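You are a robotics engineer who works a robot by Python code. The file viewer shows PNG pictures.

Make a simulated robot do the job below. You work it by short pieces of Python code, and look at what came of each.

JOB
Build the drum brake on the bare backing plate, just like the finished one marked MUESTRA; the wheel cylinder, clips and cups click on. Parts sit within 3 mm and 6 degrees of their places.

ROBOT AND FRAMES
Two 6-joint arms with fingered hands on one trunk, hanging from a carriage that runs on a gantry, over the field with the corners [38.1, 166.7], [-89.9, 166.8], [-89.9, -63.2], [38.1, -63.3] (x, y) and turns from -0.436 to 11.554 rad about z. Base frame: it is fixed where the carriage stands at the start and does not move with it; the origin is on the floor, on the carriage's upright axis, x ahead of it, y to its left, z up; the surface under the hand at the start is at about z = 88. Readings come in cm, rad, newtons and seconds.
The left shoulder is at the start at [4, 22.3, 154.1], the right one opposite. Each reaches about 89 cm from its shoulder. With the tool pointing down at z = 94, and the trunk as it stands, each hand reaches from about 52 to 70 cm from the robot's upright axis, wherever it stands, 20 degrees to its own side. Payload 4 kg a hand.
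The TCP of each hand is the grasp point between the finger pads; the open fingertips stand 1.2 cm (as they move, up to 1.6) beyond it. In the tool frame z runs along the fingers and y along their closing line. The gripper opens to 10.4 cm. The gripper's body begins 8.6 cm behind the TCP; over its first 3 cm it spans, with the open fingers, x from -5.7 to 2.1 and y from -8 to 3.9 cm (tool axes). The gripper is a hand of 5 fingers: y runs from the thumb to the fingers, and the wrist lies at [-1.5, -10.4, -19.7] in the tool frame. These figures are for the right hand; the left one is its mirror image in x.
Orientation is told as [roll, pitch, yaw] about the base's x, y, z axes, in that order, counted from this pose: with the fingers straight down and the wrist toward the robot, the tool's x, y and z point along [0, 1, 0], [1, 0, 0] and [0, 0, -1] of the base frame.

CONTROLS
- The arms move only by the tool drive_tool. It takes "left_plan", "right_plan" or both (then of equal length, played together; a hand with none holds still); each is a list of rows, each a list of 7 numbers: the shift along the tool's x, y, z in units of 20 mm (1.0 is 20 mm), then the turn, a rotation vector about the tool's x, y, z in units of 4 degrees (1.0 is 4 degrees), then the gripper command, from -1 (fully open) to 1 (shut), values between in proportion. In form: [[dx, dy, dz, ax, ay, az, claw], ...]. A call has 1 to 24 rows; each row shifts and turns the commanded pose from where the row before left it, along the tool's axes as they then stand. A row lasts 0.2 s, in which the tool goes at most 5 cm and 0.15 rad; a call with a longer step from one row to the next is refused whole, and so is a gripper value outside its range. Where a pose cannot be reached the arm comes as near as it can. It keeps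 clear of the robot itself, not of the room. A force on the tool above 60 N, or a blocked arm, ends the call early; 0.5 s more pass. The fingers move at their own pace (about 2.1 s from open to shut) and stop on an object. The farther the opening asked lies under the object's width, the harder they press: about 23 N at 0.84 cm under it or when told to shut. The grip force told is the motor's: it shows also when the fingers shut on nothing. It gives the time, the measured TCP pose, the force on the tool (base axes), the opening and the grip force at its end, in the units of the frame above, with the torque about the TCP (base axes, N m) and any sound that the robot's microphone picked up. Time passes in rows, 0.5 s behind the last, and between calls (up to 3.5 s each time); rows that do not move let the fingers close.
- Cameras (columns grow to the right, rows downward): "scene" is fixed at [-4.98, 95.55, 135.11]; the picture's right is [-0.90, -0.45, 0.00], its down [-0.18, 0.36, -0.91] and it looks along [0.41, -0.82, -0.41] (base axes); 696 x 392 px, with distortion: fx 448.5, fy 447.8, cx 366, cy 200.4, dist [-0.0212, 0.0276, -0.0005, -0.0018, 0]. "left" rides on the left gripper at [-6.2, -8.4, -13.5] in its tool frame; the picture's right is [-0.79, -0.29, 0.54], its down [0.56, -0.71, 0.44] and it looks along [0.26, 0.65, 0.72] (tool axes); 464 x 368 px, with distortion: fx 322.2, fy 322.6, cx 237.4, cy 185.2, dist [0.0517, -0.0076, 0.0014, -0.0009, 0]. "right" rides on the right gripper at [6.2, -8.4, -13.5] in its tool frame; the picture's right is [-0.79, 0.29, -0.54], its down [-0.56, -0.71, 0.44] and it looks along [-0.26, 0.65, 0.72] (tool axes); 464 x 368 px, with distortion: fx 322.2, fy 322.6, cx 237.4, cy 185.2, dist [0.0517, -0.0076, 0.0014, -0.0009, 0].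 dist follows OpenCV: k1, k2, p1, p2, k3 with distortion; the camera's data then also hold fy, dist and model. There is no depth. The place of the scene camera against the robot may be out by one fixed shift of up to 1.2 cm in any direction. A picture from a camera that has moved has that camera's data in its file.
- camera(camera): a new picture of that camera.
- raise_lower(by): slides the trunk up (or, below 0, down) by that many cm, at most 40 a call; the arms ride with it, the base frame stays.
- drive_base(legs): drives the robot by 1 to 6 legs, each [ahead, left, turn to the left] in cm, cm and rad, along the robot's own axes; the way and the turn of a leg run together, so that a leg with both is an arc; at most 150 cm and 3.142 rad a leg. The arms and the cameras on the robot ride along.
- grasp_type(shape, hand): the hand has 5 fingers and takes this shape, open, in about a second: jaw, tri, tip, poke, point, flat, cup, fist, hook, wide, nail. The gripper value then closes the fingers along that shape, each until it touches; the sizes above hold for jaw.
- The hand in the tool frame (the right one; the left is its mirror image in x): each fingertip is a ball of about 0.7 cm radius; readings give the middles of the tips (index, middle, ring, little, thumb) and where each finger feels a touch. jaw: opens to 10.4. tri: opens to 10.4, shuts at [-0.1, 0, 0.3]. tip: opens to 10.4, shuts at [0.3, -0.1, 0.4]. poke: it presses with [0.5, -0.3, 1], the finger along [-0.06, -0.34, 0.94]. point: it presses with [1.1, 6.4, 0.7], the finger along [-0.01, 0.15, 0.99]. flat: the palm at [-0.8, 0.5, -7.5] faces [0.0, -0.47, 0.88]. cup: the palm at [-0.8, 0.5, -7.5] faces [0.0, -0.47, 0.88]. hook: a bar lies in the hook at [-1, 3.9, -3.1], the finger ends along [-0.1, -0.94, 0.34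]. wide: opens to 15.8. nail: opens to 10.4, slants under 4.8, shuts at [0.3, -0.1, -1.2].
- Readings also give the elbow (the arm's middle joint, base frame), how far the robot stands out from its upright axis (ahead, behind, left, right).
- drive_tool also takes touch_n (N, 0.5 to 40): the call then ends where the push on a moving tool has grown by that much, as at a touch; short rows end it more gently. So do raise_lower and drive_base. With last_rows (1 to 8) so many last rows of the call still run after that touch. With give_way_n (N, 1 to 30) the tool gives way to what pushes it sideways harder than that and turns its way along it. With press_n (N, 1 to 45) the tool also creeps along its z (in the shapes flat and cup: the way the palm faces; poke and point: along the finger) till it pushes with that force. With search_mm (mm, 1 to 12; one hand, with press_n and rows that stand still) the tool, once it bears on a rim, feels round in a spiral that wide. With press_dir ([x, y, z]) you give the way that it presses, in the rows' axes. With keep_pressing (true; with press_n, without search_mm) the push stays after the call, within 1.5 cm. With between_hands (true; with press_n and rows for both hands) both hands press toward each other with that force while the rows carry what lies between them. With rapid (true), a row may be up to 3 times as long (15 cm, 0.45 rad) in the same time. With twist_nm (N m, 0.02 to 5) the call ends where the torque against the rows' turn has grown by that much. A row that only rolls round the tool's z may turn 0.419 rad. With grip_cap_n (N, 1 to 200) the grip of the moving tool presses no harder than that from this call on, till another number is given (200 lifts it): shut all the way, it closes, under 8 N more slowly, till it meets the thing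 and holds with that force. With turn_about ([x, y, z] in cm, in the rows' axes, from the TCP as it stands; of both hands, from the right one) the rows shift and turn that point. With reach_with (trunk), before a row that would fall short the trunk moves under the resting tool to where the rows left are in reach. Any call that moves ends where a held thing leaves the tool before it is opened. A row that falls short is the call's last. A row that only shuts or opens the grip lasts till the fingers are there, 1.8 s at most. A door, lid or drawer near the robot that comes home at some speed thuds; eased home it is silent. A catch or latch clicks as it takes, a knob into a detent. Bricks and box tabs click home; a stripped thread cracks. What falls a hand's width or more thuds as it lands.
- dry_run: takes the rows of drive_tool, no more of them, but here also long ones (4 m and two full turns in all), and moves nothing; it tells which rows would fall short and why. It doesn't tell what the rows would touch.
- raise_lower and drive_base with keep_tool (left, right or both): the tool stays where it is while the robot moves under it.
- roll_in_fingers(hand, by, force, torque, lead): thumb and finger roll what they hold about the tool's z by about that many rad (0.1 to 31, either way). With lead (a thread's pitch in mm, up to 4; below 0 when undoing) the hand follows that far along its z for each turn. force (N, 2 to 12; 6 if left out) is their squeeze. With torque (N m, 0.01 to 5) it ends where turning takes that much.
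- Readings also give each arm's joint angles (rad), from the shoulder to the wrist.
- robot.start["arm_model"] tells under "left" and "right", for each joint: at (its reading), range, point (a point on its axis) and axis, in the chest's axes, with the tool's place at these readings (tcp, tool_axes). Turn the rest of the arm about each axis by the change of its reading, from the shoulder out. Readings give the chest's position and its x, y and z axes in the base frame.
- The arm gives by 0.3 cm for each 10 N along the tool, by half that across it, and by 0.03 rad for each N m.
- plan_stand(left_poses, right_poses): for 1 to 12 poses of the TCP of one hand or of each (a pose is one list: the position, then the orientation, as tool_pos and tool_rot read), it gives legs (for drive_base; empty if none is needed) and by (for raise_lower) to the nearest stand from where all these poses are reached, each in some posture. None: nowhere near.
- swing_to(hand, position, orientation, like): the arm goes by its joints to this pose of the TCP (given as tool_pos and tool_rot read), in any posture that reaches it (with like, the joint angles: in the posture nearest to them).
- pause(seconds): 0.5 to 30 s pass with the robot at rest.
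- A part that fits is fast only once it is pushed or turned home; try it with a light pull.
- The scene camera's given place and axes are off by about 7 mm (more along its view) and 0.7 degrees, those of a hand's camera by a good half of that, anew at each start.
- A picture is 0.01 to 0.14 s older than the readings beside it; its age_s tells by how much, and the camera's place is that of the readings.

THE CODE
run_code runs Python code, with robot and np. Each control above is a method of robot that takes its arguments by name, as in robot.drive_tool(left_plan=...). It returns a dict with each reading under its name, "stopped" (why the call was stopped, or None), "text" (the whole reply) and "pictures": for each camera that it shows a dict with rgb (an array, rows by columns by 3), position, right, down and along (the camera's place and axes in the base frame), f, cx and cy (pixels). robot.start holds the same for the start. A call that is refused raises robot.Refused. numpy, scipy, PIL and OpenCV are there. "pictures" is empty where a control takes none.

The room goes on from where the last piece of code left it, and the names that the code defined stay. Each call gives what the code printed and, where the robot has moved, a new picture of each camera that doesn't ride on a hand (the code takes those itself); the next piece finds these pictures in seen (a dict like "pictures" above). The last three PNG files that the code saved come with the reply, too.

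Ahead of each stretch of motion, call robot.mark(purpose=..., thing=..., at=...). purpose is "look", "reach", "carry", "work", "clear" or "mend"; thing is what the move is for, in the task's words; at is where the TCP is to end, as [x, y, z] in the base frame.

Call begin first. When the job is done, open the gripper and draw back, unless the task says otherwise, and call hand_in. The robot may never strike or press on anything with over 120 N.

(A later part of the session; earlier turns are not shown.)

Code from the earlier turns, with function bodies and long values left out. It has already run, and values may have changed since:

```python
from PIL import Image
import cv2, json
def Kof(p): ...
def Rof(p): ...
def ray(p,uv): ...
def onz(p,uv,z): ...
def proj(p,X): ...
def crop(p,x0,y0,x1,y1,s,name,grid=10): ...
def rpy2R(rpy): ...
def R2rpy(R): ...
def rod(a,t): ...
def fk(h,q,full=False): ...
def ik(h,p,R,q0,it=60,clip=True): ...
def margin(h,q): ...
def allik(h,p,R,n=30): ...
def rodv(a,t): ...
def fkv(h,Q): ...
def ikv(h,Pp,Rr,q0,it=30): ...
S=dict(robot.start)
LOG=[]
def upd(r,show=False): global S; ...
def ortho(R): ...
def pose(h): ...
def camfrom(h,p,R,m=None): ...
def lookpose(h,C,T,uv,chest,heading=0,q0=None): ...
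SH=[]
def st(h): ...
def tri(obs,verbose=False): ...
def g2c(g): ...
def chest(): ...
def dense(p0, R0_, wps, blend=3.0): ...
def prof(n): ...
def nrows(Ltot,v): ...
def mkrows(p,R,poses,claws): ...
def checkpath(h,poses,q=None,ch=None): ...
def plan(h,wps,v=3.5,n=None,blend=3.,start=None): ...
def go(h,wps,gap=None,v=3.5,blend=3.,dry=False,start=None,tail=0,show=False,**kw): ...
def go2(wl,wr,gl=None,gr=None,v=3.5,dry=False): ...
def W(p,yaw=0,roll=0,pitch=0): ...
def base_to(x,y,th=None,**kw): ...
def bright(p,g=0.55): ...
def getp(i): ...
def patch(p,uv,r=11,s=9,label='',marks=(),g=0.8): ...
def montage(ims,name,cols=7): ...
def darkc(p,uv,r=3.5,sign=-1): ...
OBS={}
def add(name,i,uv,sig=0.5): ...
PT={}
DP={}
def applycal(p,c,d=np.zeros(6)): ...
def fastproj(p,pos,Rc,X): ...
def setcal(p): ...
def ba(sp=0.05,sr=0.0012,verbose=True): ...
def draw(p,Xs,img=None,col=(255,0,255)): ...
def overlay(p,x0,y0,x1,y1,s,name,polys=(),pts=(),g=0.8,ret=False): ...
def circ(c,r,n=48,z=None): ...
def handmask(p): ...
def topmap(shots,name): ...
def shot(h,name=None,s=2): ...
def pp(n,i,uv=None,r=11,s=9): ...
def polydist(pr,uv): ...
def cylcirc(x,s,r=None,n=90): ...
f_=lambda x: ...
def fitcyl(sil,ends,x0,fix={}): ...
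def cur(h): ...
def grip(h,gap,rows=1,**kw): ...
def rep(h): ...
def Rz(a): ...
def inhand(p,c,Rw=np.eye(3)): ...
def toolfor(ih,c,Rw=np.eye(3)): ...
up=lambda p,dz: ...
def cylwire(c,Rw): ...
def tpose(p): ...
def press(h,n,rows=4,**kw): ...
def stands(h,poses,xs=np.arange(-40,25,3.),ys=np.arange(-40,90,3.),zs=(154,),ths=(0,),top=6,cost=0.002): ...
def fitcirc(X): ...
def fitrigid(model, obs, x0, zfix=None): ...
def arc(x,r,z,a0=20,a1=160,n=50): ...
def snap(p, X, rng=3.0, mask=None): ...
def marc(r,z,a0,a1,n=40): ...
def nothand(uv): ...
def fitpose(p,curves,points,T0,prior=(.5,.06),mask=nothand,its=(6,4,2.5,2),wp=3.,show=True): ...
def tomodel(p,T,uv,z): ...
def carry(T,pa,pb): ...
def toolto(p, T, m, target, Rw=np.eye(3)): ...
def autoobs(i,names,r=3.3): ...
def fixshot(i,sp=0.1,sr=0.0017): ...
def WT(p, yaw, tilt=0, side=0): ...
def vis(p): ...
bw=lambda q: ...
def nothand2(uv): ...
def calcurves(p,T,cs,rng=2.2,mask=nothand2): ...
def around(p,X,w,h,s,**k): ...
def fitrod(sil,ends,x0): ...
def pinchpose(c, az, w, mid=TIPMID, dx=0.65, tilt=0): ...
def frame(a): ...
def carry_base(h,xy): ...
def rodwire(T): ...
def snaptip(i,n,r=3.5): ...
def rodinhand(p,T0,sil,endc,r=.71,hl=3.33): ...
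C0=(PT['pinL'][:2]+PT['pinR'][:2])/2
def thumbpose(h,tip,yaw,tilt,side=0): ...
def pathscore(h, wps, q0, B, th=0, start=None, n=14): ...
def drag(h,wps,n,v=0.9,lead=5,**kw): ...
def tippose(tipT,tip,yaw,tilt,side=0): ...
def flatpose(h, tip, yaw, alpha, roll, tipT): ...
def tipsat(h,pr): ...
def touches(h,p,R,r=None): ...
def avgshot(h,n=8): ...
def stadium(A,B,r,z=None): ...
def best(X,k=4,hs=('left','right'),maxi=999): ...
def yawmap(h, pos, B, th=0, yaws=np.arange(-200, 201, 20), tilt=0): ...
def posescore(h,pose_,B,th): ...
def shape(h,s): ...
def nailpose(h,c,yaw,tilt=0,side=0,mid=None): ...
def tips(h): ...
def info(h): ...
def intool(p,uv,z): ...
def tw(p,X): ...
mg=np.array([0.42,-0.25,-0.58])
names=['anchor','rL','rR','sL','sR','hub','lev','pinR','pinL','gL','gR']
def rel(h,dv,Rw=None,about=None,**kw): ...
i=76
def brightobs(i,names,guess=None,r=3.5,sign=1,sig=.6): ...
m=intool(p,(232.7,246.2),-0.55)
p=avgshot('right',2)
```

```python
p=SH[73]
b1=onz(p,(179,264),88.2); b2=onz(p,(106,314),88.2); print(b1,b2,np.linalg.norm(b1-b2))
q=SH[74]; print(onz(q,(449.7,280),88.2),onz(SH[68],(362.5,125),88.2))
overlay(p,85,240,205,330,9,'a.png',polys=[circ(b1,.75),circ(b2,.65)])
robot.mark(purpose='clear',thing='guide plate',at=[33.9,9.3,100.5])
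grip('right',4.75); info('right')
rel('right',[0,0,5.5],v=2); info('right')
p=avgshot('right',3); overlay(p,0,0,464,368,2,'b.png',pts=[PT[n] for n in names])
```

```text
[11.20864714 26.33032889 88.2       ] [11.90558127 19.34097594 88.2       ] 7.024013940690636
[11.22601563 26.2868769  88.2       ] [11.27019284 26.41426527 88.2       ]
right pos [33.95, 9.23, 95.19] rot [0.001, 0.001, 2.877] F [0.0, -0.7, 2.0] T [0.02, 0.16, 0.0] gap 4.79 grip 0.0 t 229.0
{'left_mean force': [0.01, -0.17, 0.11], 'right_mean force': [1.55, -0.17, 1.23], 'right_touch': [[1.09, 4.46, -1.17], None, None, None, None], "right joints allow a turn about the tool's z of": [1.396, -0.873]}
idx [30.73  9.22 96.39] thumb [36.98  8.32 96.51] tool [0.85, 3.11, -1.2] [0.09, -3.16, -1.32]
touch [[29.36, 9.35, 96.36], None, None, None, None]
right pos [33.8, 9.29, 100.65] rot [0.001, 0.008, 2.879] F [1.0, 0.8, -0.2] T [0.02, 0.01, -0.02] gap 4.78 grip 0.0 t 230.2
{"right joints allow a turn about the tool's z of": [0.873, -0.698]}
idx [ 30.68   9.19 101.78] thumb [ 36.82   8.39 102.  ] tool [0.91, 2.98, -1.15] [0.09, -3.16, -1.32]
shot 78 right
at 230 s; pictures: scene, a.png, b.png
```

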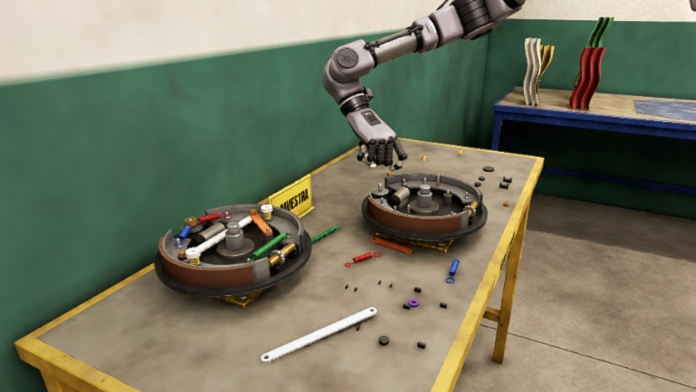

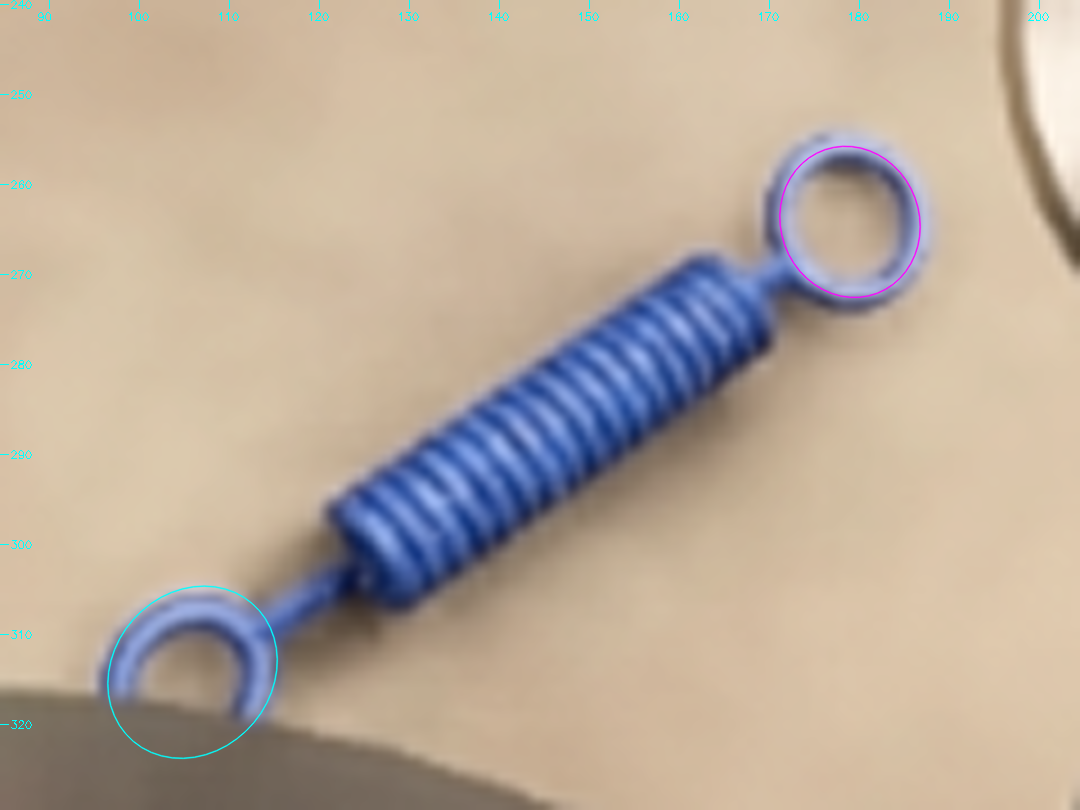

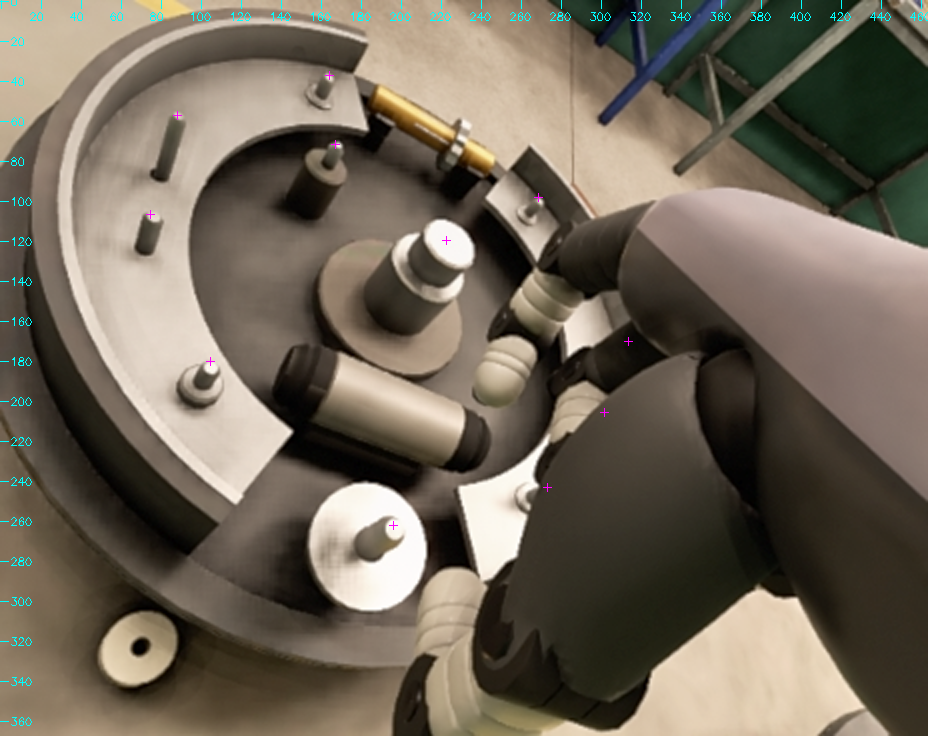

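```python
i=78
brightobs(i,['rR','sR','pinR','gR','lev','gL','anchor'],dict(rR=(105.5,183.5),sR=(76.5,108.7),pinR=(89,59.5),gR=(164,39),lev=(168,73),gL=(268.5,100.5),anchor=(197,264.5)),r=4)
add('cup1',i,darkc(SH[i],(70,323),6),.6)
add('hub',i,darkc(SH[i],(223.5,121.5),15,1),.8)
for j in (75,76): add('hub',j,darkc(SH[j],OBS['hub'][j][0],17,1),.8)
montage([pp(n,i,OBS[n][i][0],r=14,s=7) for n in ['rR','sR','pinR','gR','lev','gL','anchor','cup1','hub']]+[pp('hub',j,OBS['hub'][j][0],r=14,s=7) for j in (75,76)],'a.png',6)
import time; t=time.time(); ba(0.1,0.0017,verbose=['r','s','g','pin','lev','hub','anchor','cup1','m_']); print(time.time()-t)
```

```text
rR [105.4 183.1] [0.6 2.7]; sR [ 76.7 107.4] [1.8 0.8]; pinR [88.7 57.4] [0.6 0.2]; gR [164.3  38.4] [0.3 1.3]; lev [168.5  72.3] [1.3 0.7]; gL [269.4 100.3] [0.8 1.9]; anchor [202.2 259.5] [ 6.1 -2.5]; 
cost 71.0 n 315
left [0.08 0.34 0.26] [0.22 0.04 0.15] +- [0.11 0.1  0.08] [0.11 0.1  0.09]
right [-0.01  0.03 -0.32] [0.09 0.27 0.26] +- [0.08 0.06 0.09] [0.07 0.07 0.06]
scene [ 0.41 -0.3  -0.93] [-0.17  0.22 -0.02] +- [0.17 0.21 0.15] [0.11 0.09 0.11]
pinR [23.07 -0.86 98.04] +- [0.04 0.03 0.11] {1: [0.2, 0.4], 6: [0.4, 0.2], 'S': [0.5, 0.2], 10: [0.2, -0.2], 25: [-0.1, 0.2], 40: [0.0, 0.0], 75: [-0.1, 0.3], 76: [0.2, -0.3], 78: [0.6, 0.1]}
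hub [23.08  8.78 98.48] +- [0.04 0.04 0.11] {6: [-0.2, 0.1], 'S': [-0.1, -0.2], 25: [-0.2, 0.6], 36: [0.1, -0.2], 40: [-0.3, 2.5], 75: [0.2, 0.0], 76: [0.1, -0.3], 78: [0.1, -0.5]}
anchor [33.78  8.91 97.28] +- [0.04 0.05 0.11] {6: [0.3, -0.7], 'S': [0.1, 0.4], 13: [-0.3, 0.5], 17: [-0.2, -0.5], 20: [-0.1, -0.3], 25: [0.4, -0.3], 36: [-0.2, 0.1], 78: [-2.4, 2.7]}
lev [19.05  4.21 96.74] +- [0.04 0.03 0.11] {6: [0.2, -0.0], 'S': [-0.0, 0.1], 10: [-0.1, -0.0], 8: [-0.1, 0.2], 40: [0.0, -0.3], 75: [0.1, -0.4], 76: [-0.1, 0.9], 78: [0.1, -0.4]}
stud1 [28.82 10.25 93.67] +- [0.05 0.05 0.12] {6: [-0.4, -0.0], 'S': [-0.2, -0.2], 8: [-0.2, -0.1], 13: [0.2, -0.1]}
stud2 [28.83  7.41 93.67] +- [0.05 0.05 0.12] {6: [-0.2, -0.0], 'S': [-0.1, 0.0], 8: [-0.3, -0.1], 13: [0.2, -0.1]}
m_anchor [58.68 41.83 97.29] +- [0.09 0.08 0.13] {0: [0.3, 0.1], 2: [-0.1, -0.1], 'S': [-0.0, -0.1], 17: [-0.1, 0.1]}
m_pinBlue [55.37 48.06 96.82] +- [0.08 0.09 0.13] {0: [-0.4, -0.2], 2: [0.2, 0.3], 'S': [-0.1, -0.1]}
m_pinRed [55.32 35.61 96.84] +- [0.09 0.07 0.14] {0: [-0.1, 0.1], 2: [0.0, 0.0], 'S': [0.0, -0.1]}
m_hub [48.02 41.74 98.59] +- [0.13 0.08 0.17] {0: [-0.0, -0.0], 'S': [0.1, 0.0]}
m_cupR [47.96 32.1  98.19] +- [0.09 0.07 0.14] {0: [0.1, -0.2], 'S': [-0.3, 0.1], 5: [0.0, 0.1], 9: [0.1, -0.1]}
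m_cupL [48.01 51.5  98.21] +- [0.11 0.09 0.15] {0: [-0.1, -0.0], 'S': [0.1, 0.1]}
m_clipR [51.19 32.61 96.9 ] +- [0.08 0.08 0.13] {0: [0.0, 0.1], 'S': [0.0, -0.1], 17: [0.1, 0.0]}
m_clipL [51.24 51.   96.9 ] +- [0.13 0.09 0.16] {0: [-0.3, -0.2], 'S': [0.4, 0.4]}
m_lev [43.99 37.2  96.71] +- [0.08 0.07 0.13] {0: [0.2, 0.1], 'S': [0.0, -0.1], 5: [-0.3, -0.1], 9: [0.1, 0.0]}
m_gR [40.06 36.23 96.47] +- [0.07 0.07 0.14] {0: [-0.1, 0.0], 'S': [-0.2, -0.7], 5: [0.1, -0.0], 9: [0.5, 0.2]}
m_gL [40.09 47.39 96.5 ] +- [0.08 0.08 0.14] {0: [0.1, 0.1], 'S': [-0.1, -0.1], 8: [0.1, 0.1]}
gloop1 [40.29 17.25 88.28] +- [0.04 0.05 0.12] {5: [0.3, -0.1], 'S': [-0.2, 0.1], 9: [-0.5, -0.1], 13: [-0.3, 0.1], 17: [-0.0, 0.0], 14: [0.1, -0.1], 20: [-0.1, 0.2], 48: [-0.3, 0.0], 68: [0.2, 0.1]}
rloop1 [30.77 29.87 88.2 ] +- [0.06 0.06 0.12] {5: [-0.2, 0.1], 'S': [0.1, 0.4], 9: [-0.0, 0.1], 48: [0.0, -0.2], 68: [0.0, -0.2]}
pinL [23.04 18.52 98.06] +- [0.05 0.04 0.12] {8: [0.1, 0.1], 'S': [0.1, 0.1], 16: [0.3, -0.2], 21: [0.1, 0.1], 32: [-0.1, 0.1], 36: [0.0, 0.0]}
sA [29.39 57.65 88.57] +- [0.06 0.07 0.13] {8: [0.4, 0.0], 9: [0.1, -0.1], 'S': [-0.2, -0.0], 16: [-0.1, -0.3], 21: [0.2, -0.2], 23: [-0.7, 0.6]}
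sB [19.91 41.9  89.26] +- [0.05 0.06 0.12] {8: [-0.0, 0.0], 9: [0.2, 0.1], 'S': [0.2, -0.2], 16: [-0.0, 0.2], 21: [-0.1, 0.1], 23: [0.3, -0.2], 24: [0.2, 0.0]}
cup1 [36.72  4.11 88.92] +- [0.03 0.04 0.12] {17: [0.2, 0.1], 18: [0.0, 0.0], 20: [0.1, 0.1], 25: [-0.0, -0.2], 68: [0.7, -0.0], 75: [-0.1, -0.6], 76: [-0.0, -0.1], 78: [0.3, -0.4]}
gloop2 [42.3  28.19 88.25] +- [0.06 0.05 0.12] {13: [-0.0, -0.1], 5: [0.1, 0.1], 14: [-0.2, 0.3], 32: [0.3, 0.0], 48: [-0.1, -0.1], 68: [-0.1, 0.2]}
sL [26.29 18.06 96.79] +- [0.09 0.05 0.16] {32: [-0.0, -0.1], 36: [0.0, 0.0]}
rL [30.55 15.12 96.66] +- [0.14 0.04 0.18] {32: [0.0, 0.1], 36: [-0.1, -0.1]}
sR [26.18 -0.41 96.81] +- [0.04 0.03 0.12] {32: [-0.2, -0.2], 75: [-0.2, 0.1], 76: [0.0, -0.2], 78: [0.1, -0.1]}
rR [30.46  2.55 96.72] +- [0.04 0.03 0.12] {36: [0.0, 0.0], 75: [-0.1, 0.3], 76: [-0.1, -0.1], 78: [0.3, -0.2]}
gL [15.13 14.47 96.39] +- [0.05 0.04 0.12] {36: [-0.0, 0.0], 75: [0.5, 0.1], 76: [-0.2, -0.1], 78: [-0.3, 0.0]}
gR [15.05  3.16 96.39] +- [0.11 0.04 0.12] {40: [-0.0, 0.1], 75: [0.1, -0.1], 76: [0.1, 0.1], 78: [-0.3, -0.0]}
rloop2 [27.75 23.45 88.21] +- [0.12 0.12 0.14] {48: [0.0, 0.0], 9: [-0.0, -0.1], 'S': [0.0, 0.0]}
{68: ([-0.07, 0.01, -0.11], [0.03, 0.02, -0.07]), 75: ([-0.06, -0.06, 0.03], [0.01, 0.08, -0.03]), 76: ([-0.17, -0.01, 0.05], [-0.02, -0.02, -0.04]), 78: ([-0.0, -0.07, -0.11], [-0.03, 0.05, -0.04]), 8: ([-0.13, -0.02, -0.08], [0.03, 0.03, -0.05]), 9: ([-0.03, -0.05, -0.07], [-0.01, 0.04, 0.03])}
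42.621960401535034
at 230 s; pictures: a.png
```

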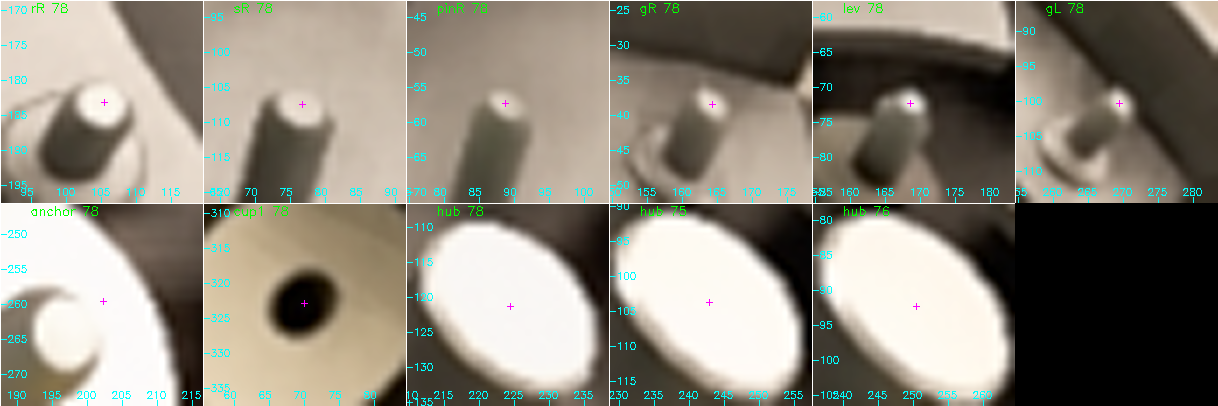

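```python
add('anchor',78,(197,264.3),.6); OBS['hub'].pop(40); ba(0.1,0.0017,verbose=['anchor'])
p=SH[73]; print(DP.get(73))
b1=onz(p,(179,264),88.2); b2=onz(p,(105.8,314.7),88.2)
e1=onz(p,(166.5,273),88.63); e2=onz(p,(125,301.5),88.63); print(b1,b2,e1,e2)
print('coil dia',np.linalg.norm(onz(p,(141,282),88.63)-onz(p,(148.5,293),88.63)))
cb=(e1+e2)/2; azb=np.arctan2(*(b1-b2)[1::-1]); print(cb,np.degrees(azb))
tg=PT['anchor']-PT['rL']; print(np.linalg.norm(tg[:2]),np.degrees(np.arctan2(tg[1],tg[0])))
pk=pinchpose([cb[0],cb[1],88.85],azb+np.pi/2,1.1); print(pk[0],np.degrees(R2rpy(pk[1])))
print(go('right',[up(pk,12),up(pk,3),pk],dry=True))
for l in LOG:
    if l.get('right_shape')=='tip' and l['right_finger_gap']<3.1 and 'right_touch' in l: print(l['time_s'],l['right_finger_gap'],l['right_grasp_force'],l['right_fingertips'][0],l['right_fingertips'][4],l['right_touch'][0],l['right_touch'][4])
```

```text
cost 55.0 n 313
left [0.08 0.31 0.27] [0.2  0.06 0.12] +- [0.11 0.1  0.08] [0.11 0.1  0.09]
right [ 0.02 -0.   -0.33] [0.03 0.22 0.25] +- [0.08 0.06 0.09] [0.07 0.07 0.06]
scene [ 0.37 -0.34 -0.95] [-0.19  0.24 -0.09] +- [0.17 0.21 0.15] [0.11 0.09 0.11]
anchor [33.84  8.85 97.24] +- [0.04 0.04 0.12] {6: [0.5, -0.1], 'S': [-0.1, 0.4], 13: [-0.0, 0.4], 17: [-0.1, 0.1], 20: [0.0, 0.2], 25: [0.6, 0.1], 36: [0.2, 0.2], 78: [0.4, -0.3]}
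{68: ([-0.06, 0.02, -0.12], [0.04, 0.03, -0.07]), 75: ([-0.05, -0.06, 0.07], [0.01, 0.07, -0.02]), 76: ([-0.15, -0.01, 0.09], [-0.03, -0.02, -0.02]), 78: ([-0.03, -0.06, -0.05], [-0.01, -0.04, 0.04]), 8: ([-0.13, -0.02, -0.07], [0.04, 0.03, -0.06]), 9: ([-0.03, -0.05, -0.07], [-0.01, 0.04, 0.03])}
None
[11.17201991 26.34999567 88.2       ] [11.90711552 19.32953977 88.2       ] [11.36250333 24.71510529 88.63      ] [11.75884908 20.76232057 88.63      ]
coil dia 1.0588140844648501
[11.5606762  22.73871293 88.63      ] 95.97752608262348
7.0690301905631525 -62.393868488909
[11.55162374 23.075934   89.2       ] [  0.           0.         169.56156438]
Traceback (most recent call last):
  File "code133", line 9, in <module>
    print(go('right',[up(pk,12),up(pk,3),pk],dry=True))
                      ~~^^^^^^^
  File "code29", line 11, in <lambda>
    up=lambda p,dz:np.array(p,float)+[0,0,dz]
                   ~~~~~~~~^^^^^^^^^
ValueError: setting an array element with a sequence. The requested array has an inhomogeneous shape after 2 dimensions. The detected shape was (2, 3) + inhomogeneous part.
at 230 s; pictures: none, as the robot has not moved
```

```python
U=lambda w,dz:(w[0]+[0,0,dz],w[1])
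p=SH[78]
for uv in [(119.5,246),(117,251)]: print('rim end',onz(p,uv,96.9).round(2))
for uv in [(146,215),(228,243.5),(239,288)]: print('web corner',onz(p,uv,95.3).round(2))
print('cyl',onz(p,(200,197),96.5).round(2))
print(go('right',[U(pk,12),U(pk,3),pk],dry=True))
for l in LOG:
    if l.get('right_shape')=='tip' and l['right_finger_gap']<3.1 and 'right_touch' in l: print(l['time_s'],l['right_finger_gap'],l['right_grasp_force'],l['right_fingertips'][0],l['right_fingertips'][4],l['right_touch'][0],l['right_touch'][4])
overlay(p,90,160,290,330,5,'a.png',polys=[circ(PT['rR'],.3,z=95.55),circ(PT['rR'],.65,z=95.5),circ(PT['anchor'],2,z=95.55),circ(PT['anchor'],.45,z=95.55)])
```

```text
rim end [33.89  4.3  96.9 ]
rim end [34.19  4.26 96.9 ]
web corner [30.86  5.63 95.3 ]
web corner [31.01 11.89 95.3 ]
web corner [33.95 13.09 95.3 ]
cyl [28.89  8.65 96.5 ]
DRY 14 {'margin': 0.3, 'err': 0.0001, 'dq': 0.12, 'q': array([-0.11,  0.41,  0.  ,  1.62,  1.03, -1.66, -1.8 ])}
{'margin': 0.3, 'err': 0.0001, 'dq': 0.12, 'q': array([-0.11,  0.41,  0.  ,  1.62,  1.03, -1.66, -1.8 ])}
116.9 1.32 9.6 [0.62, 1.12, 0.29] [-0.07, -1.18, 0.19] [0.5, 0.64, 0.33] [0.03, -0.65, 0.23]
118.5 1.32 10.4 [0.62, 1.12, 0.29] [-0.07, -1.18, 0.19] [0.53, 0.7, 0.29] [0.17, -0.72, 0.22]
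121.3 1.32 10.1 [0.62, 1.12, 0.29] [0.03, -1.24, 0.22] [0.51, 0.65, 0.25] [0.13, -0.73, 0.14]
122.6 1.32 10.2 [0.62, 1.12, 0.29] [0.03, -1.24, 0.22] [0.49, 0.73, 0.25] [0.14, -0.72, 0.18]
124.6 1.32 9.9 [0.62, 1.12, 0.29] [0.03, -1.24, 0.22] [0.43, 0.66, 0.24] [0.07, -0.7, 0.21]
125.6 1.36 9.6 [0.62, 1.12, 0.29] [0.03, -1.24, 0.22] [0.51, 0.76, 0.36] [0.04, -0.69, 0.15]
at 230 s; pictures: a.png
```

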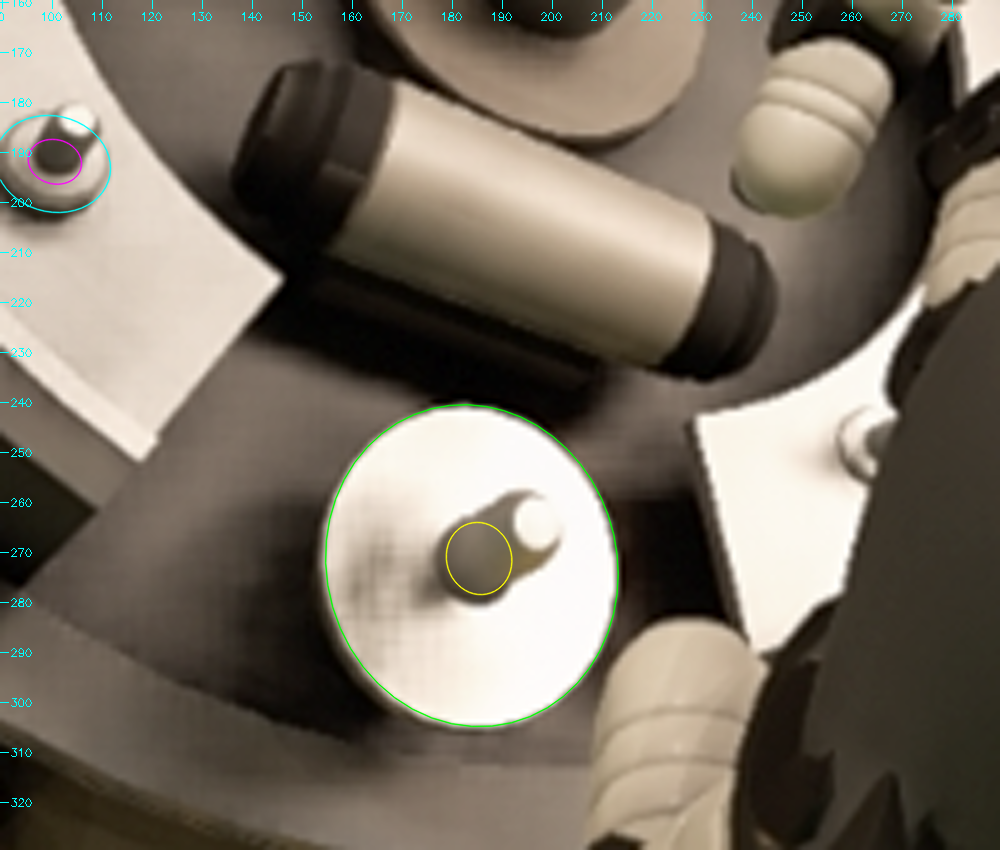

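```python
a,A=tpose(SH[63])
def grid(a,A,x=0,ys=range(-10,7,2),zs=range(-14,3,2)):
    G=[np.array([[x,y,z] for z in zs])@A.T+a for y in ys]+[np.array([[x,y,z] for y in ys])@A.T+a for z in zs]; return G
def gridim(p,a,A,w,h,s,x=0,g=0.8):
    u=proj(p,a+A@[0,-2,-6]); H_,W_=p['rgb'].shape[:2]; x0=int(np.clip(u[0]-w/2,0,W_-w)); y0=int(np.clip(u[1]-h/2,0,H_-h))
    im=overlay(p,x0,y0,x0+w,y0+h,s,'',ret=True,g=g)
    for y in range(-10,7,2):
        for z in range(-14,3,2):
            q=(proj(p,a+A@[x,y,z])-[x0,y0]+.5)*s; cv2.circle(im,(int(q[0]),int(q[1])),3 if y==0 or z==0 else 2,(255,0,0) if y==0 or z==0 else (0,255,0),-1)
    return im
Image.fromarray(np.hstack([gridim(SH[64],a,A,70,80,9),gridim(SH[68],a,A,70,80,9)])).save('a.png')
Image.fromarray(gridim(SH[63],a,A,300,280,3)).save('b.png')
```

```text
at 230 s; pictures: a.png, b.png
```

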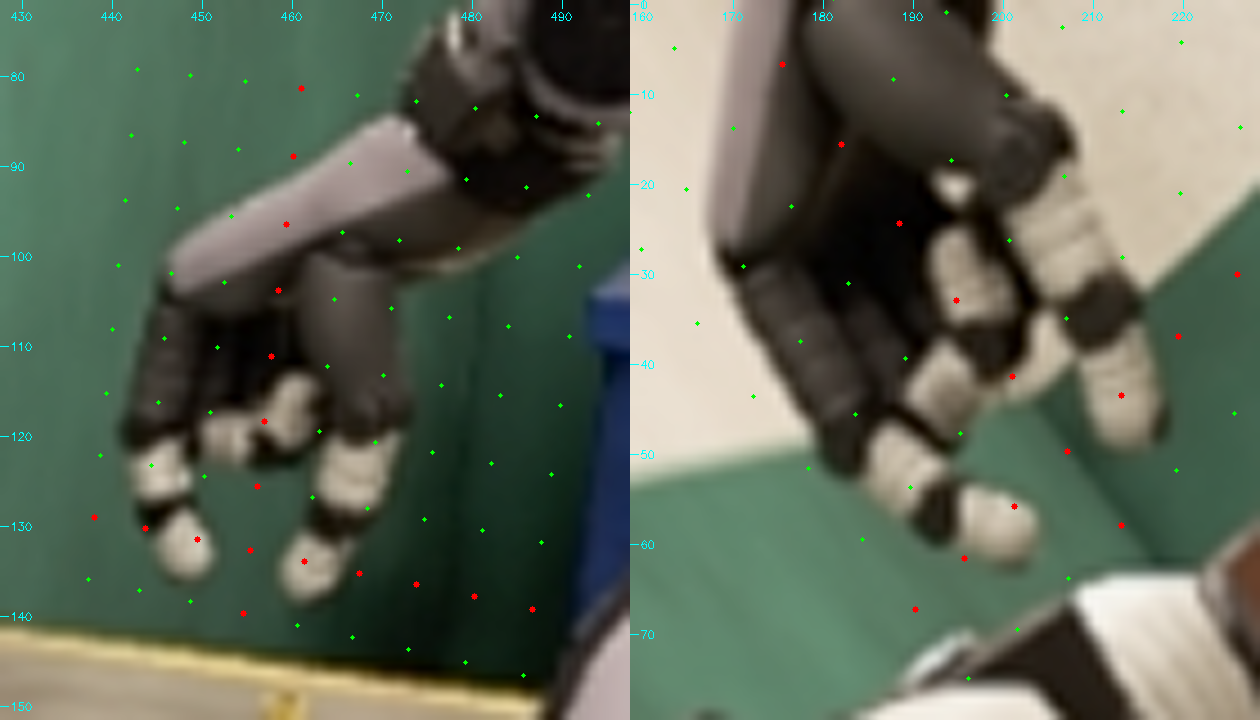

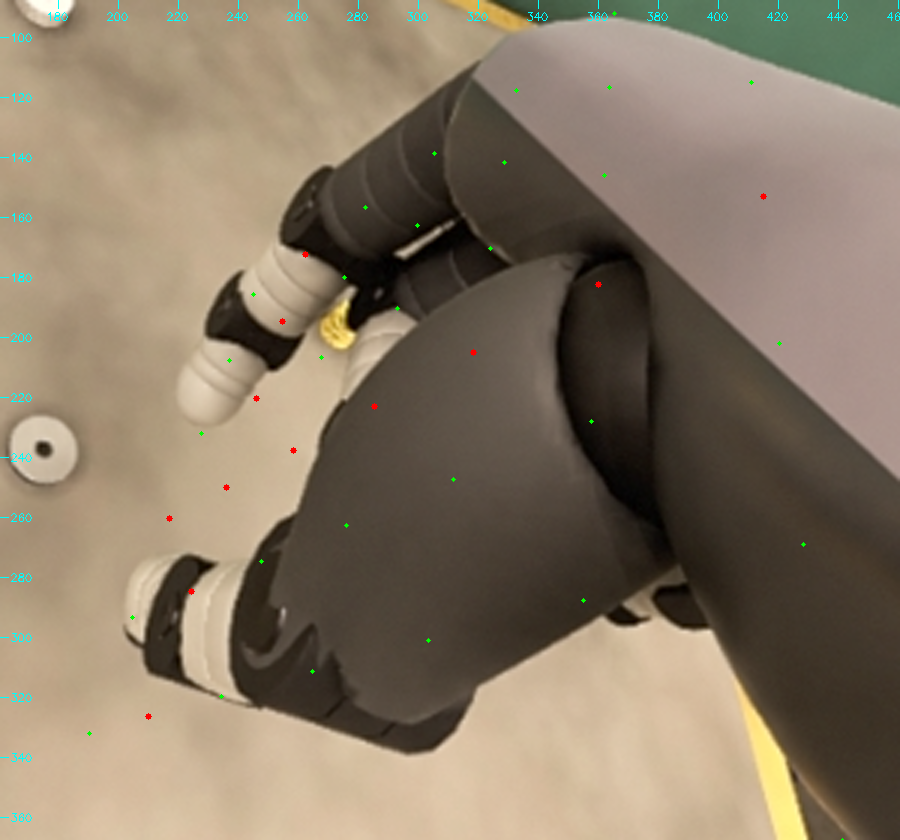

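```python
ub=(b1-b2)/np.linalg.norm(b1-b2); gb=b1-2.75*ub
TM=np.array([0.30,-0.05,0.28])
pk=pinchpose([gb[0],gb[1],88.82],azb+np.pi/2,1.1,mid=TM)
robot.mark(purpose='reach',thing='blue spring',at=pk[0].round(1).tolist())
shape('right','tip')
go('right',[(U(pk,12.5)[0]+[2,-1,0],pk[1]),(U(pk,8)[0]+[-.3,.5,0],pk[1]),U(pk,2.6)],gap=2.3,v=3.2); info('right')
p=avgshot('right',3); overlay(p,0,100,400,368,2.5 and 3,'a.png',polys=[circ(b1,.75),circ(b2,.52),np.array([e1,e2]),circ([C0[0],C0[1],93.7],14,200)])
```

```text
right pos [11.68, 23.77, 91.67] rot [0.003, 0.002, 2.959] F [0.6, -0.3, 0.9] T [0.0, -0.03, 0.01] gap 2.35 grip 0.1 t 234.4
{"right joints allow a turn about the tool's z of": [4.363, -0.349]}
idx [ 9.84 23.39 91.26] thumb [13.56 23.41 91.37] tool [0.71, 1.74, 0.41] [0.01, -1.91, 0.3]
shot 79 right
code20:9: RuntimeWarning: invalid value encountered in cast
  for k,pl in enumerate(polys): cv2.polylines(im,[(T(pl)*16).astype(np.int32)],False,cols[k%6],1,cv2.LINE_AA,4)
at 234 s; pictures: scene, a.png
```

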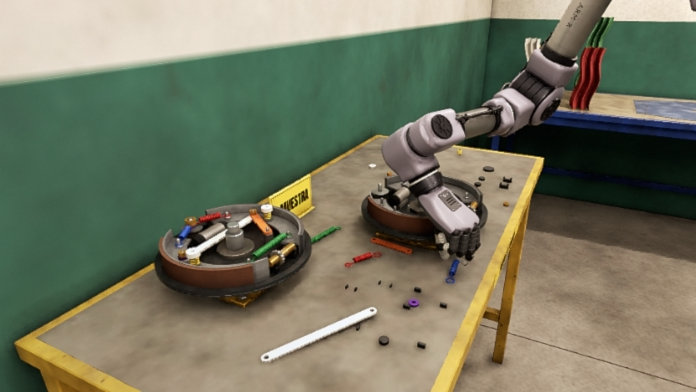

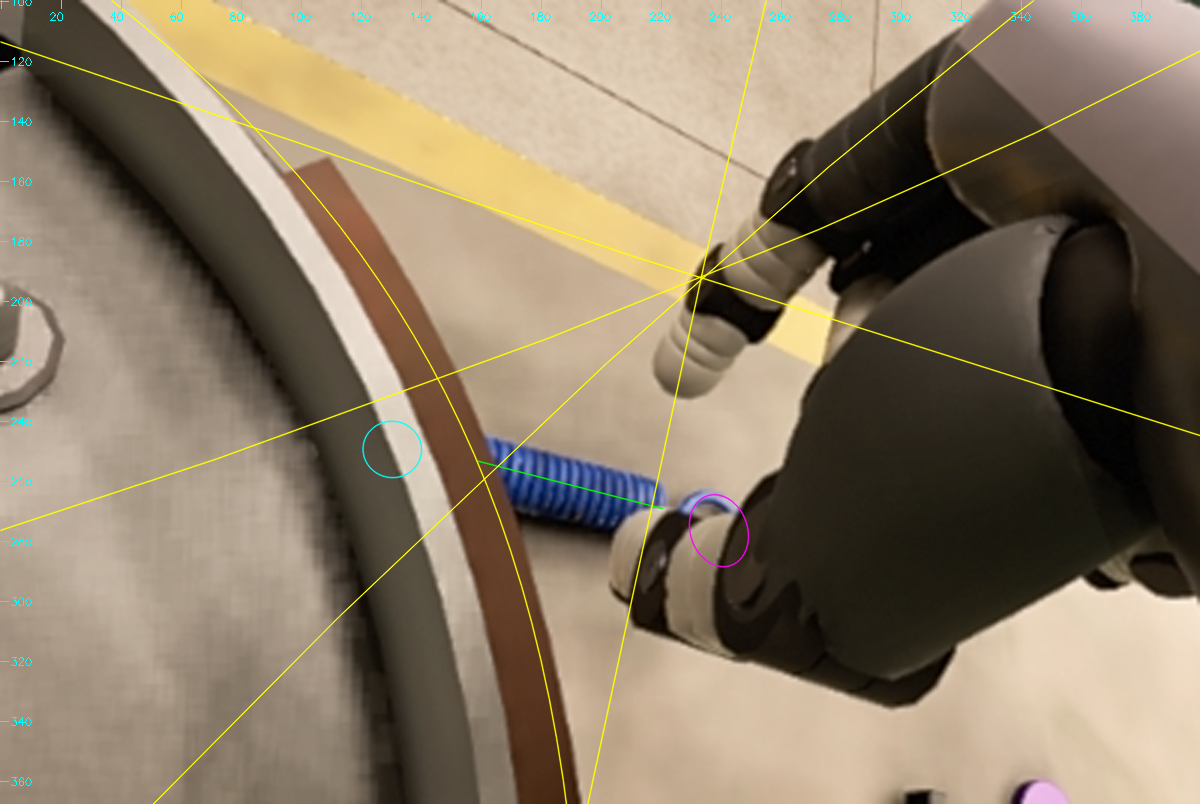

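```python
go('right',[pk],v=0.8,touch_n=2.5); info('right')
if not LOG[-1].get('stopped'):
    grip('right',0,grip_cap_n=10); info('right')
p=avgshot('right',2); overlay(p,120,170,320,330,5,'a.png',polys=[circ(b1,.75),circ(b2,.52),np.array([e1,e2])])
```

```text
right pos [11.27, 23.99, 89.18] rot [-0.007, -0.003, 2.959] F [0.3, 0.7, 2.7] T [0.01, 0.01, -0.03] gap 2.35 grip 0.1 t 236.2
{'right_touch': [[1.08, 1.85, 1.21], None, None, None, [0.4, -2.23, 1.3]], "right joints allow a turn about the tool's z of": [4.538, -0.524]}
idx [ 9.43 23.61 88.77] thumb [13.15 23.64 88.87] tool [0.71, 1.74, 0.41] [0.01, -1.91, 0.3]
touch [[9.25, 23.27, 87.97], None, None, None, [13.39, 23.2, 87.87]]
right pos [11.21, 23.93, 89.28] rot [-0.006, -0.004, 2.959] F [-0.2, -0.5, 2.6] T [-0.02, 0.04, -0.04] gap 1.03 grip 0.1 t 236.9
{'left_mean force': [-0.21, 0.1, 0.03], 'right_mean force': [-0.24, 0.54, 2.12], 'right_touch': [[1.05, 1.11, 1.27], None, None, None, [0.29, -0.88, 0.65]], "right joints allow a turn about the tool's z of": [4.538, -0.524]}
idx [10.03 23.57 88.82] thumb [12.64 23.66 88.92] tool [0.57, 1.09, 0.46] [0.01, -1.46, 0.35]
touch [[9.92, 23.11, 88.01], None, None, None, [12.02, 23.49, 88.62]]
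shot 80 right
at 237 s; pictures: scene, a.png
```

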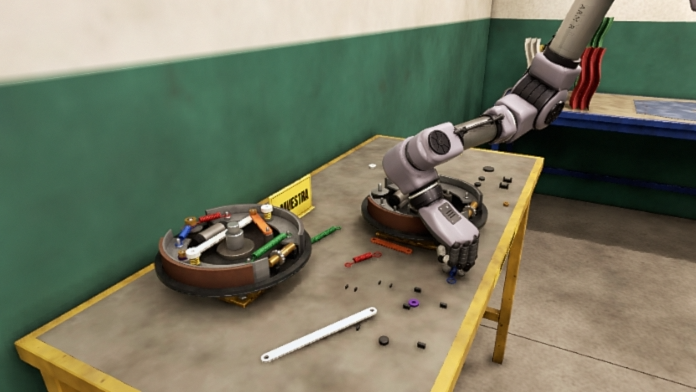

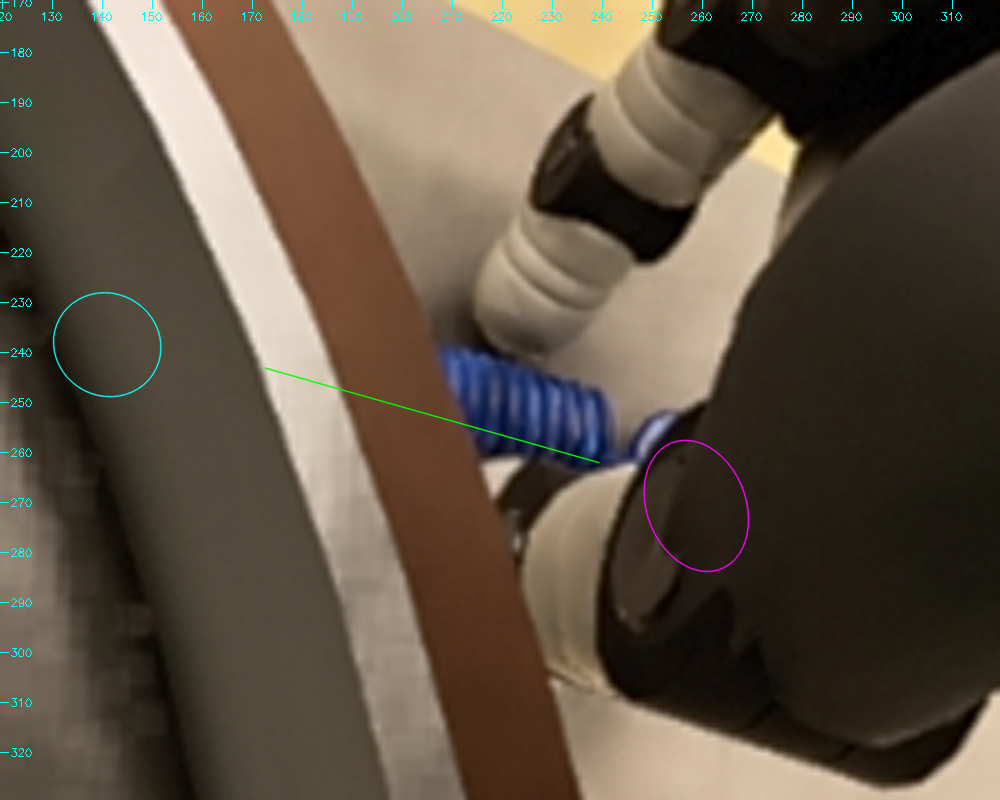

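```python
grip('right',0,rows=2); info('right')
if S['right_grasp_force']>6:
    robot.mark(purpose='carry',thing='blue spring',at=[32.5,11.2,96.7])
    p,R=pose('right'); go('right',[(p+[0,0,2.5],R),(p+[-.3,.6,6],R),(p+[0,0,12.3],R)],v=1.8); info('right')
p=avgshot('right',4); overlay(p,100,170,320,330,5,'a.png')
```

```text
right pos [11.25, 23.91, 89.25] rot [-0.006, -0.002, 2.959] F [0.6, -0.2, 1.8] T [-0.04, -0.01, -0.01] gap 0.63 grip 10.5 t 237.8
{'left_mean force': [-0.07, 0.0, 0.12], 'right_mean force': [-0.45, -0.01, 2.43], 'right_touch': [[0.6, 0.48, 0.4], None, None, None, [0.12, -0.72, 0.48]], "right joints allow a turn about the tool's z of": [4.538, -0.524]}
idx [10.39 23.45 88.92] thumb [12.48 23.84 88.99] tool [0.61, 0.76, 0.33] [-0.15, -1.22, 0.26]
touch [[10.67, 23.41, 88.85], None, None, None, [11.94, 23.66, 88.77]]
STOPPED: stopped in row 5 (right hand): the held thing left the tool; the commanded pose is now the measured one
right pos [11.17, 24.05, 91.86] rot [-0.006, -0.004, 2.959] F [0.7, 0.0, -0.2] T [0.0, -0.02, 0.01] gap 0.0 grip 2.0 t 239.2
{"right joints allow a turn about the tool's z of": [4.363, -0.349], 'stopped in row 5 (right hand)': 'the held thing left the tool; the commanded pose is now the measured one'}
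idx [10.7  23.49 91.43] thumb [11.96 23.96 91.57] tool [0.64, 0.36, 0.43] [-0.05, -0.79, 0.29]
shot 81 right
at 239 s; pictures: scene, a.png
```

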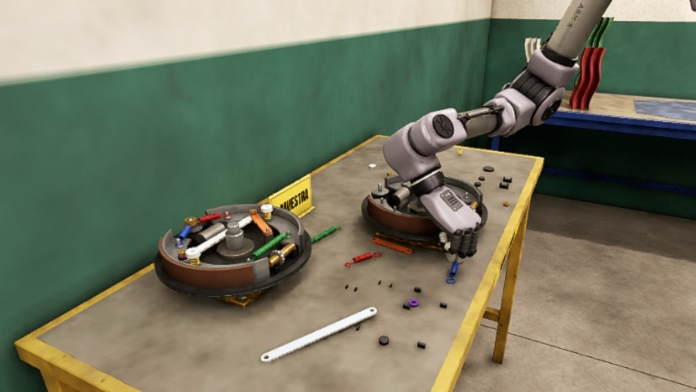

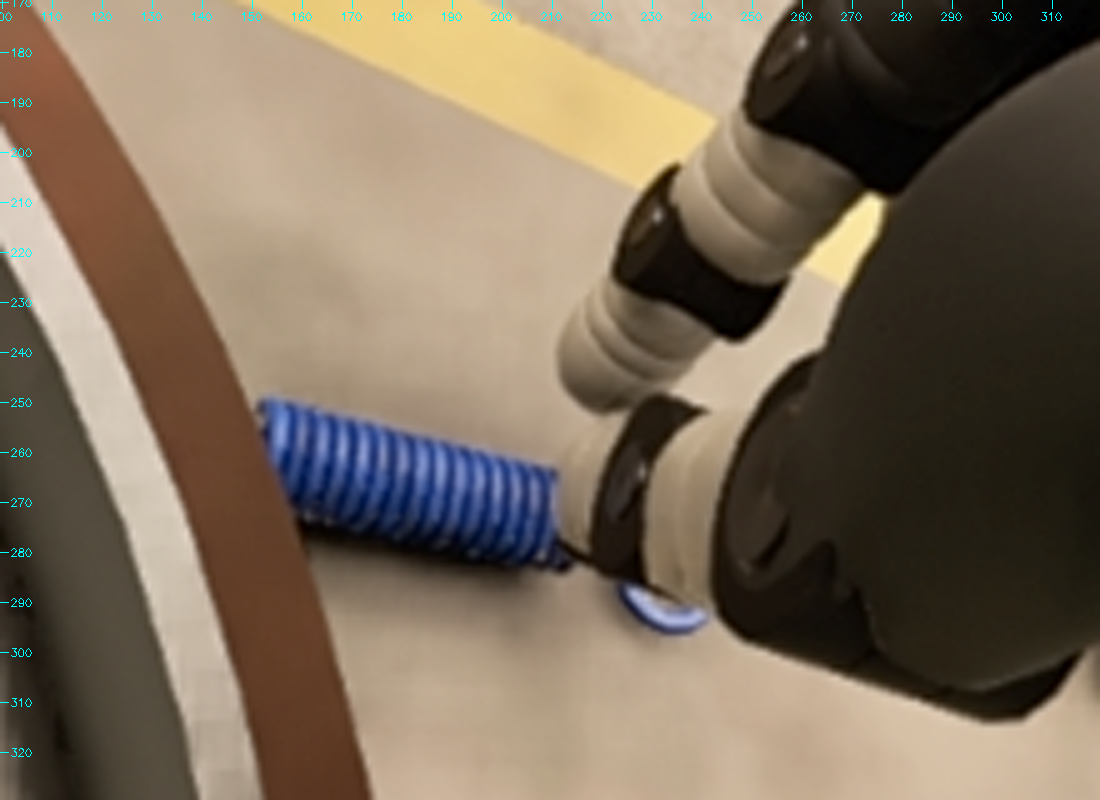

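```python
p=SH[81]
e1n=onz(p,(211,273),88.62); e2n=onz(p,(155.5,260),88.62); print(e1n,e2n,onz(p,(232.5,287),88.2))
robot.mark(purpose='mend',thing='blue spring',at=[11.4,23.9,87.6])
p_,R=pose('right'); go('right',[(p_+[-1.5,1,5],R)],gap=3,v=2.5)
shape('right','nail')
w=nailpose('right',[gb[0],gb[1],92.6],170)
go('right',[w],gap=2.3,v=1.5,tail=2); info('right')
p=avgshot('right',3); q=avgshot('scene',4)
a,A=tpose(p)
Image.fromarray(gridim(q,a,A,90,90,9)).save('b.png')
overlay(p,100,150,340,368,4,'a.png',polys=[circ(b1,.75),circ(b2,.52),np.array([e1,e2])])
```

```text
[11.29629665 24.6385426  88.62      ] [11.7012862  21.13422537 88.62      ] [11.48188591 26.50712817 88.2       ]
right pos [11.48, 24.17, 91.39] rot [0.001, -0.001, 2.968] F [0.1, -0.5, -0.1] T [0.01, 0.0, 0.0] gap 2.24 grip 0.0 t 243.7
{'left_mean force': [0.04, -0.17, 0.08], 'right_mean force': [0.19, 0.01, 0.13], "right joints allow a turn about the tool's z of": [4.363, -0.349]}
idx [ 9.7  23.76 92.54] thumb [13.44 23.8  92.68] tool [0.71, 1.68, -1.15] [0.03, -1.99, -1.29]
shot 82 right
shot 83 scene
at 244 s; pictures: scene, b.png, a.png
```

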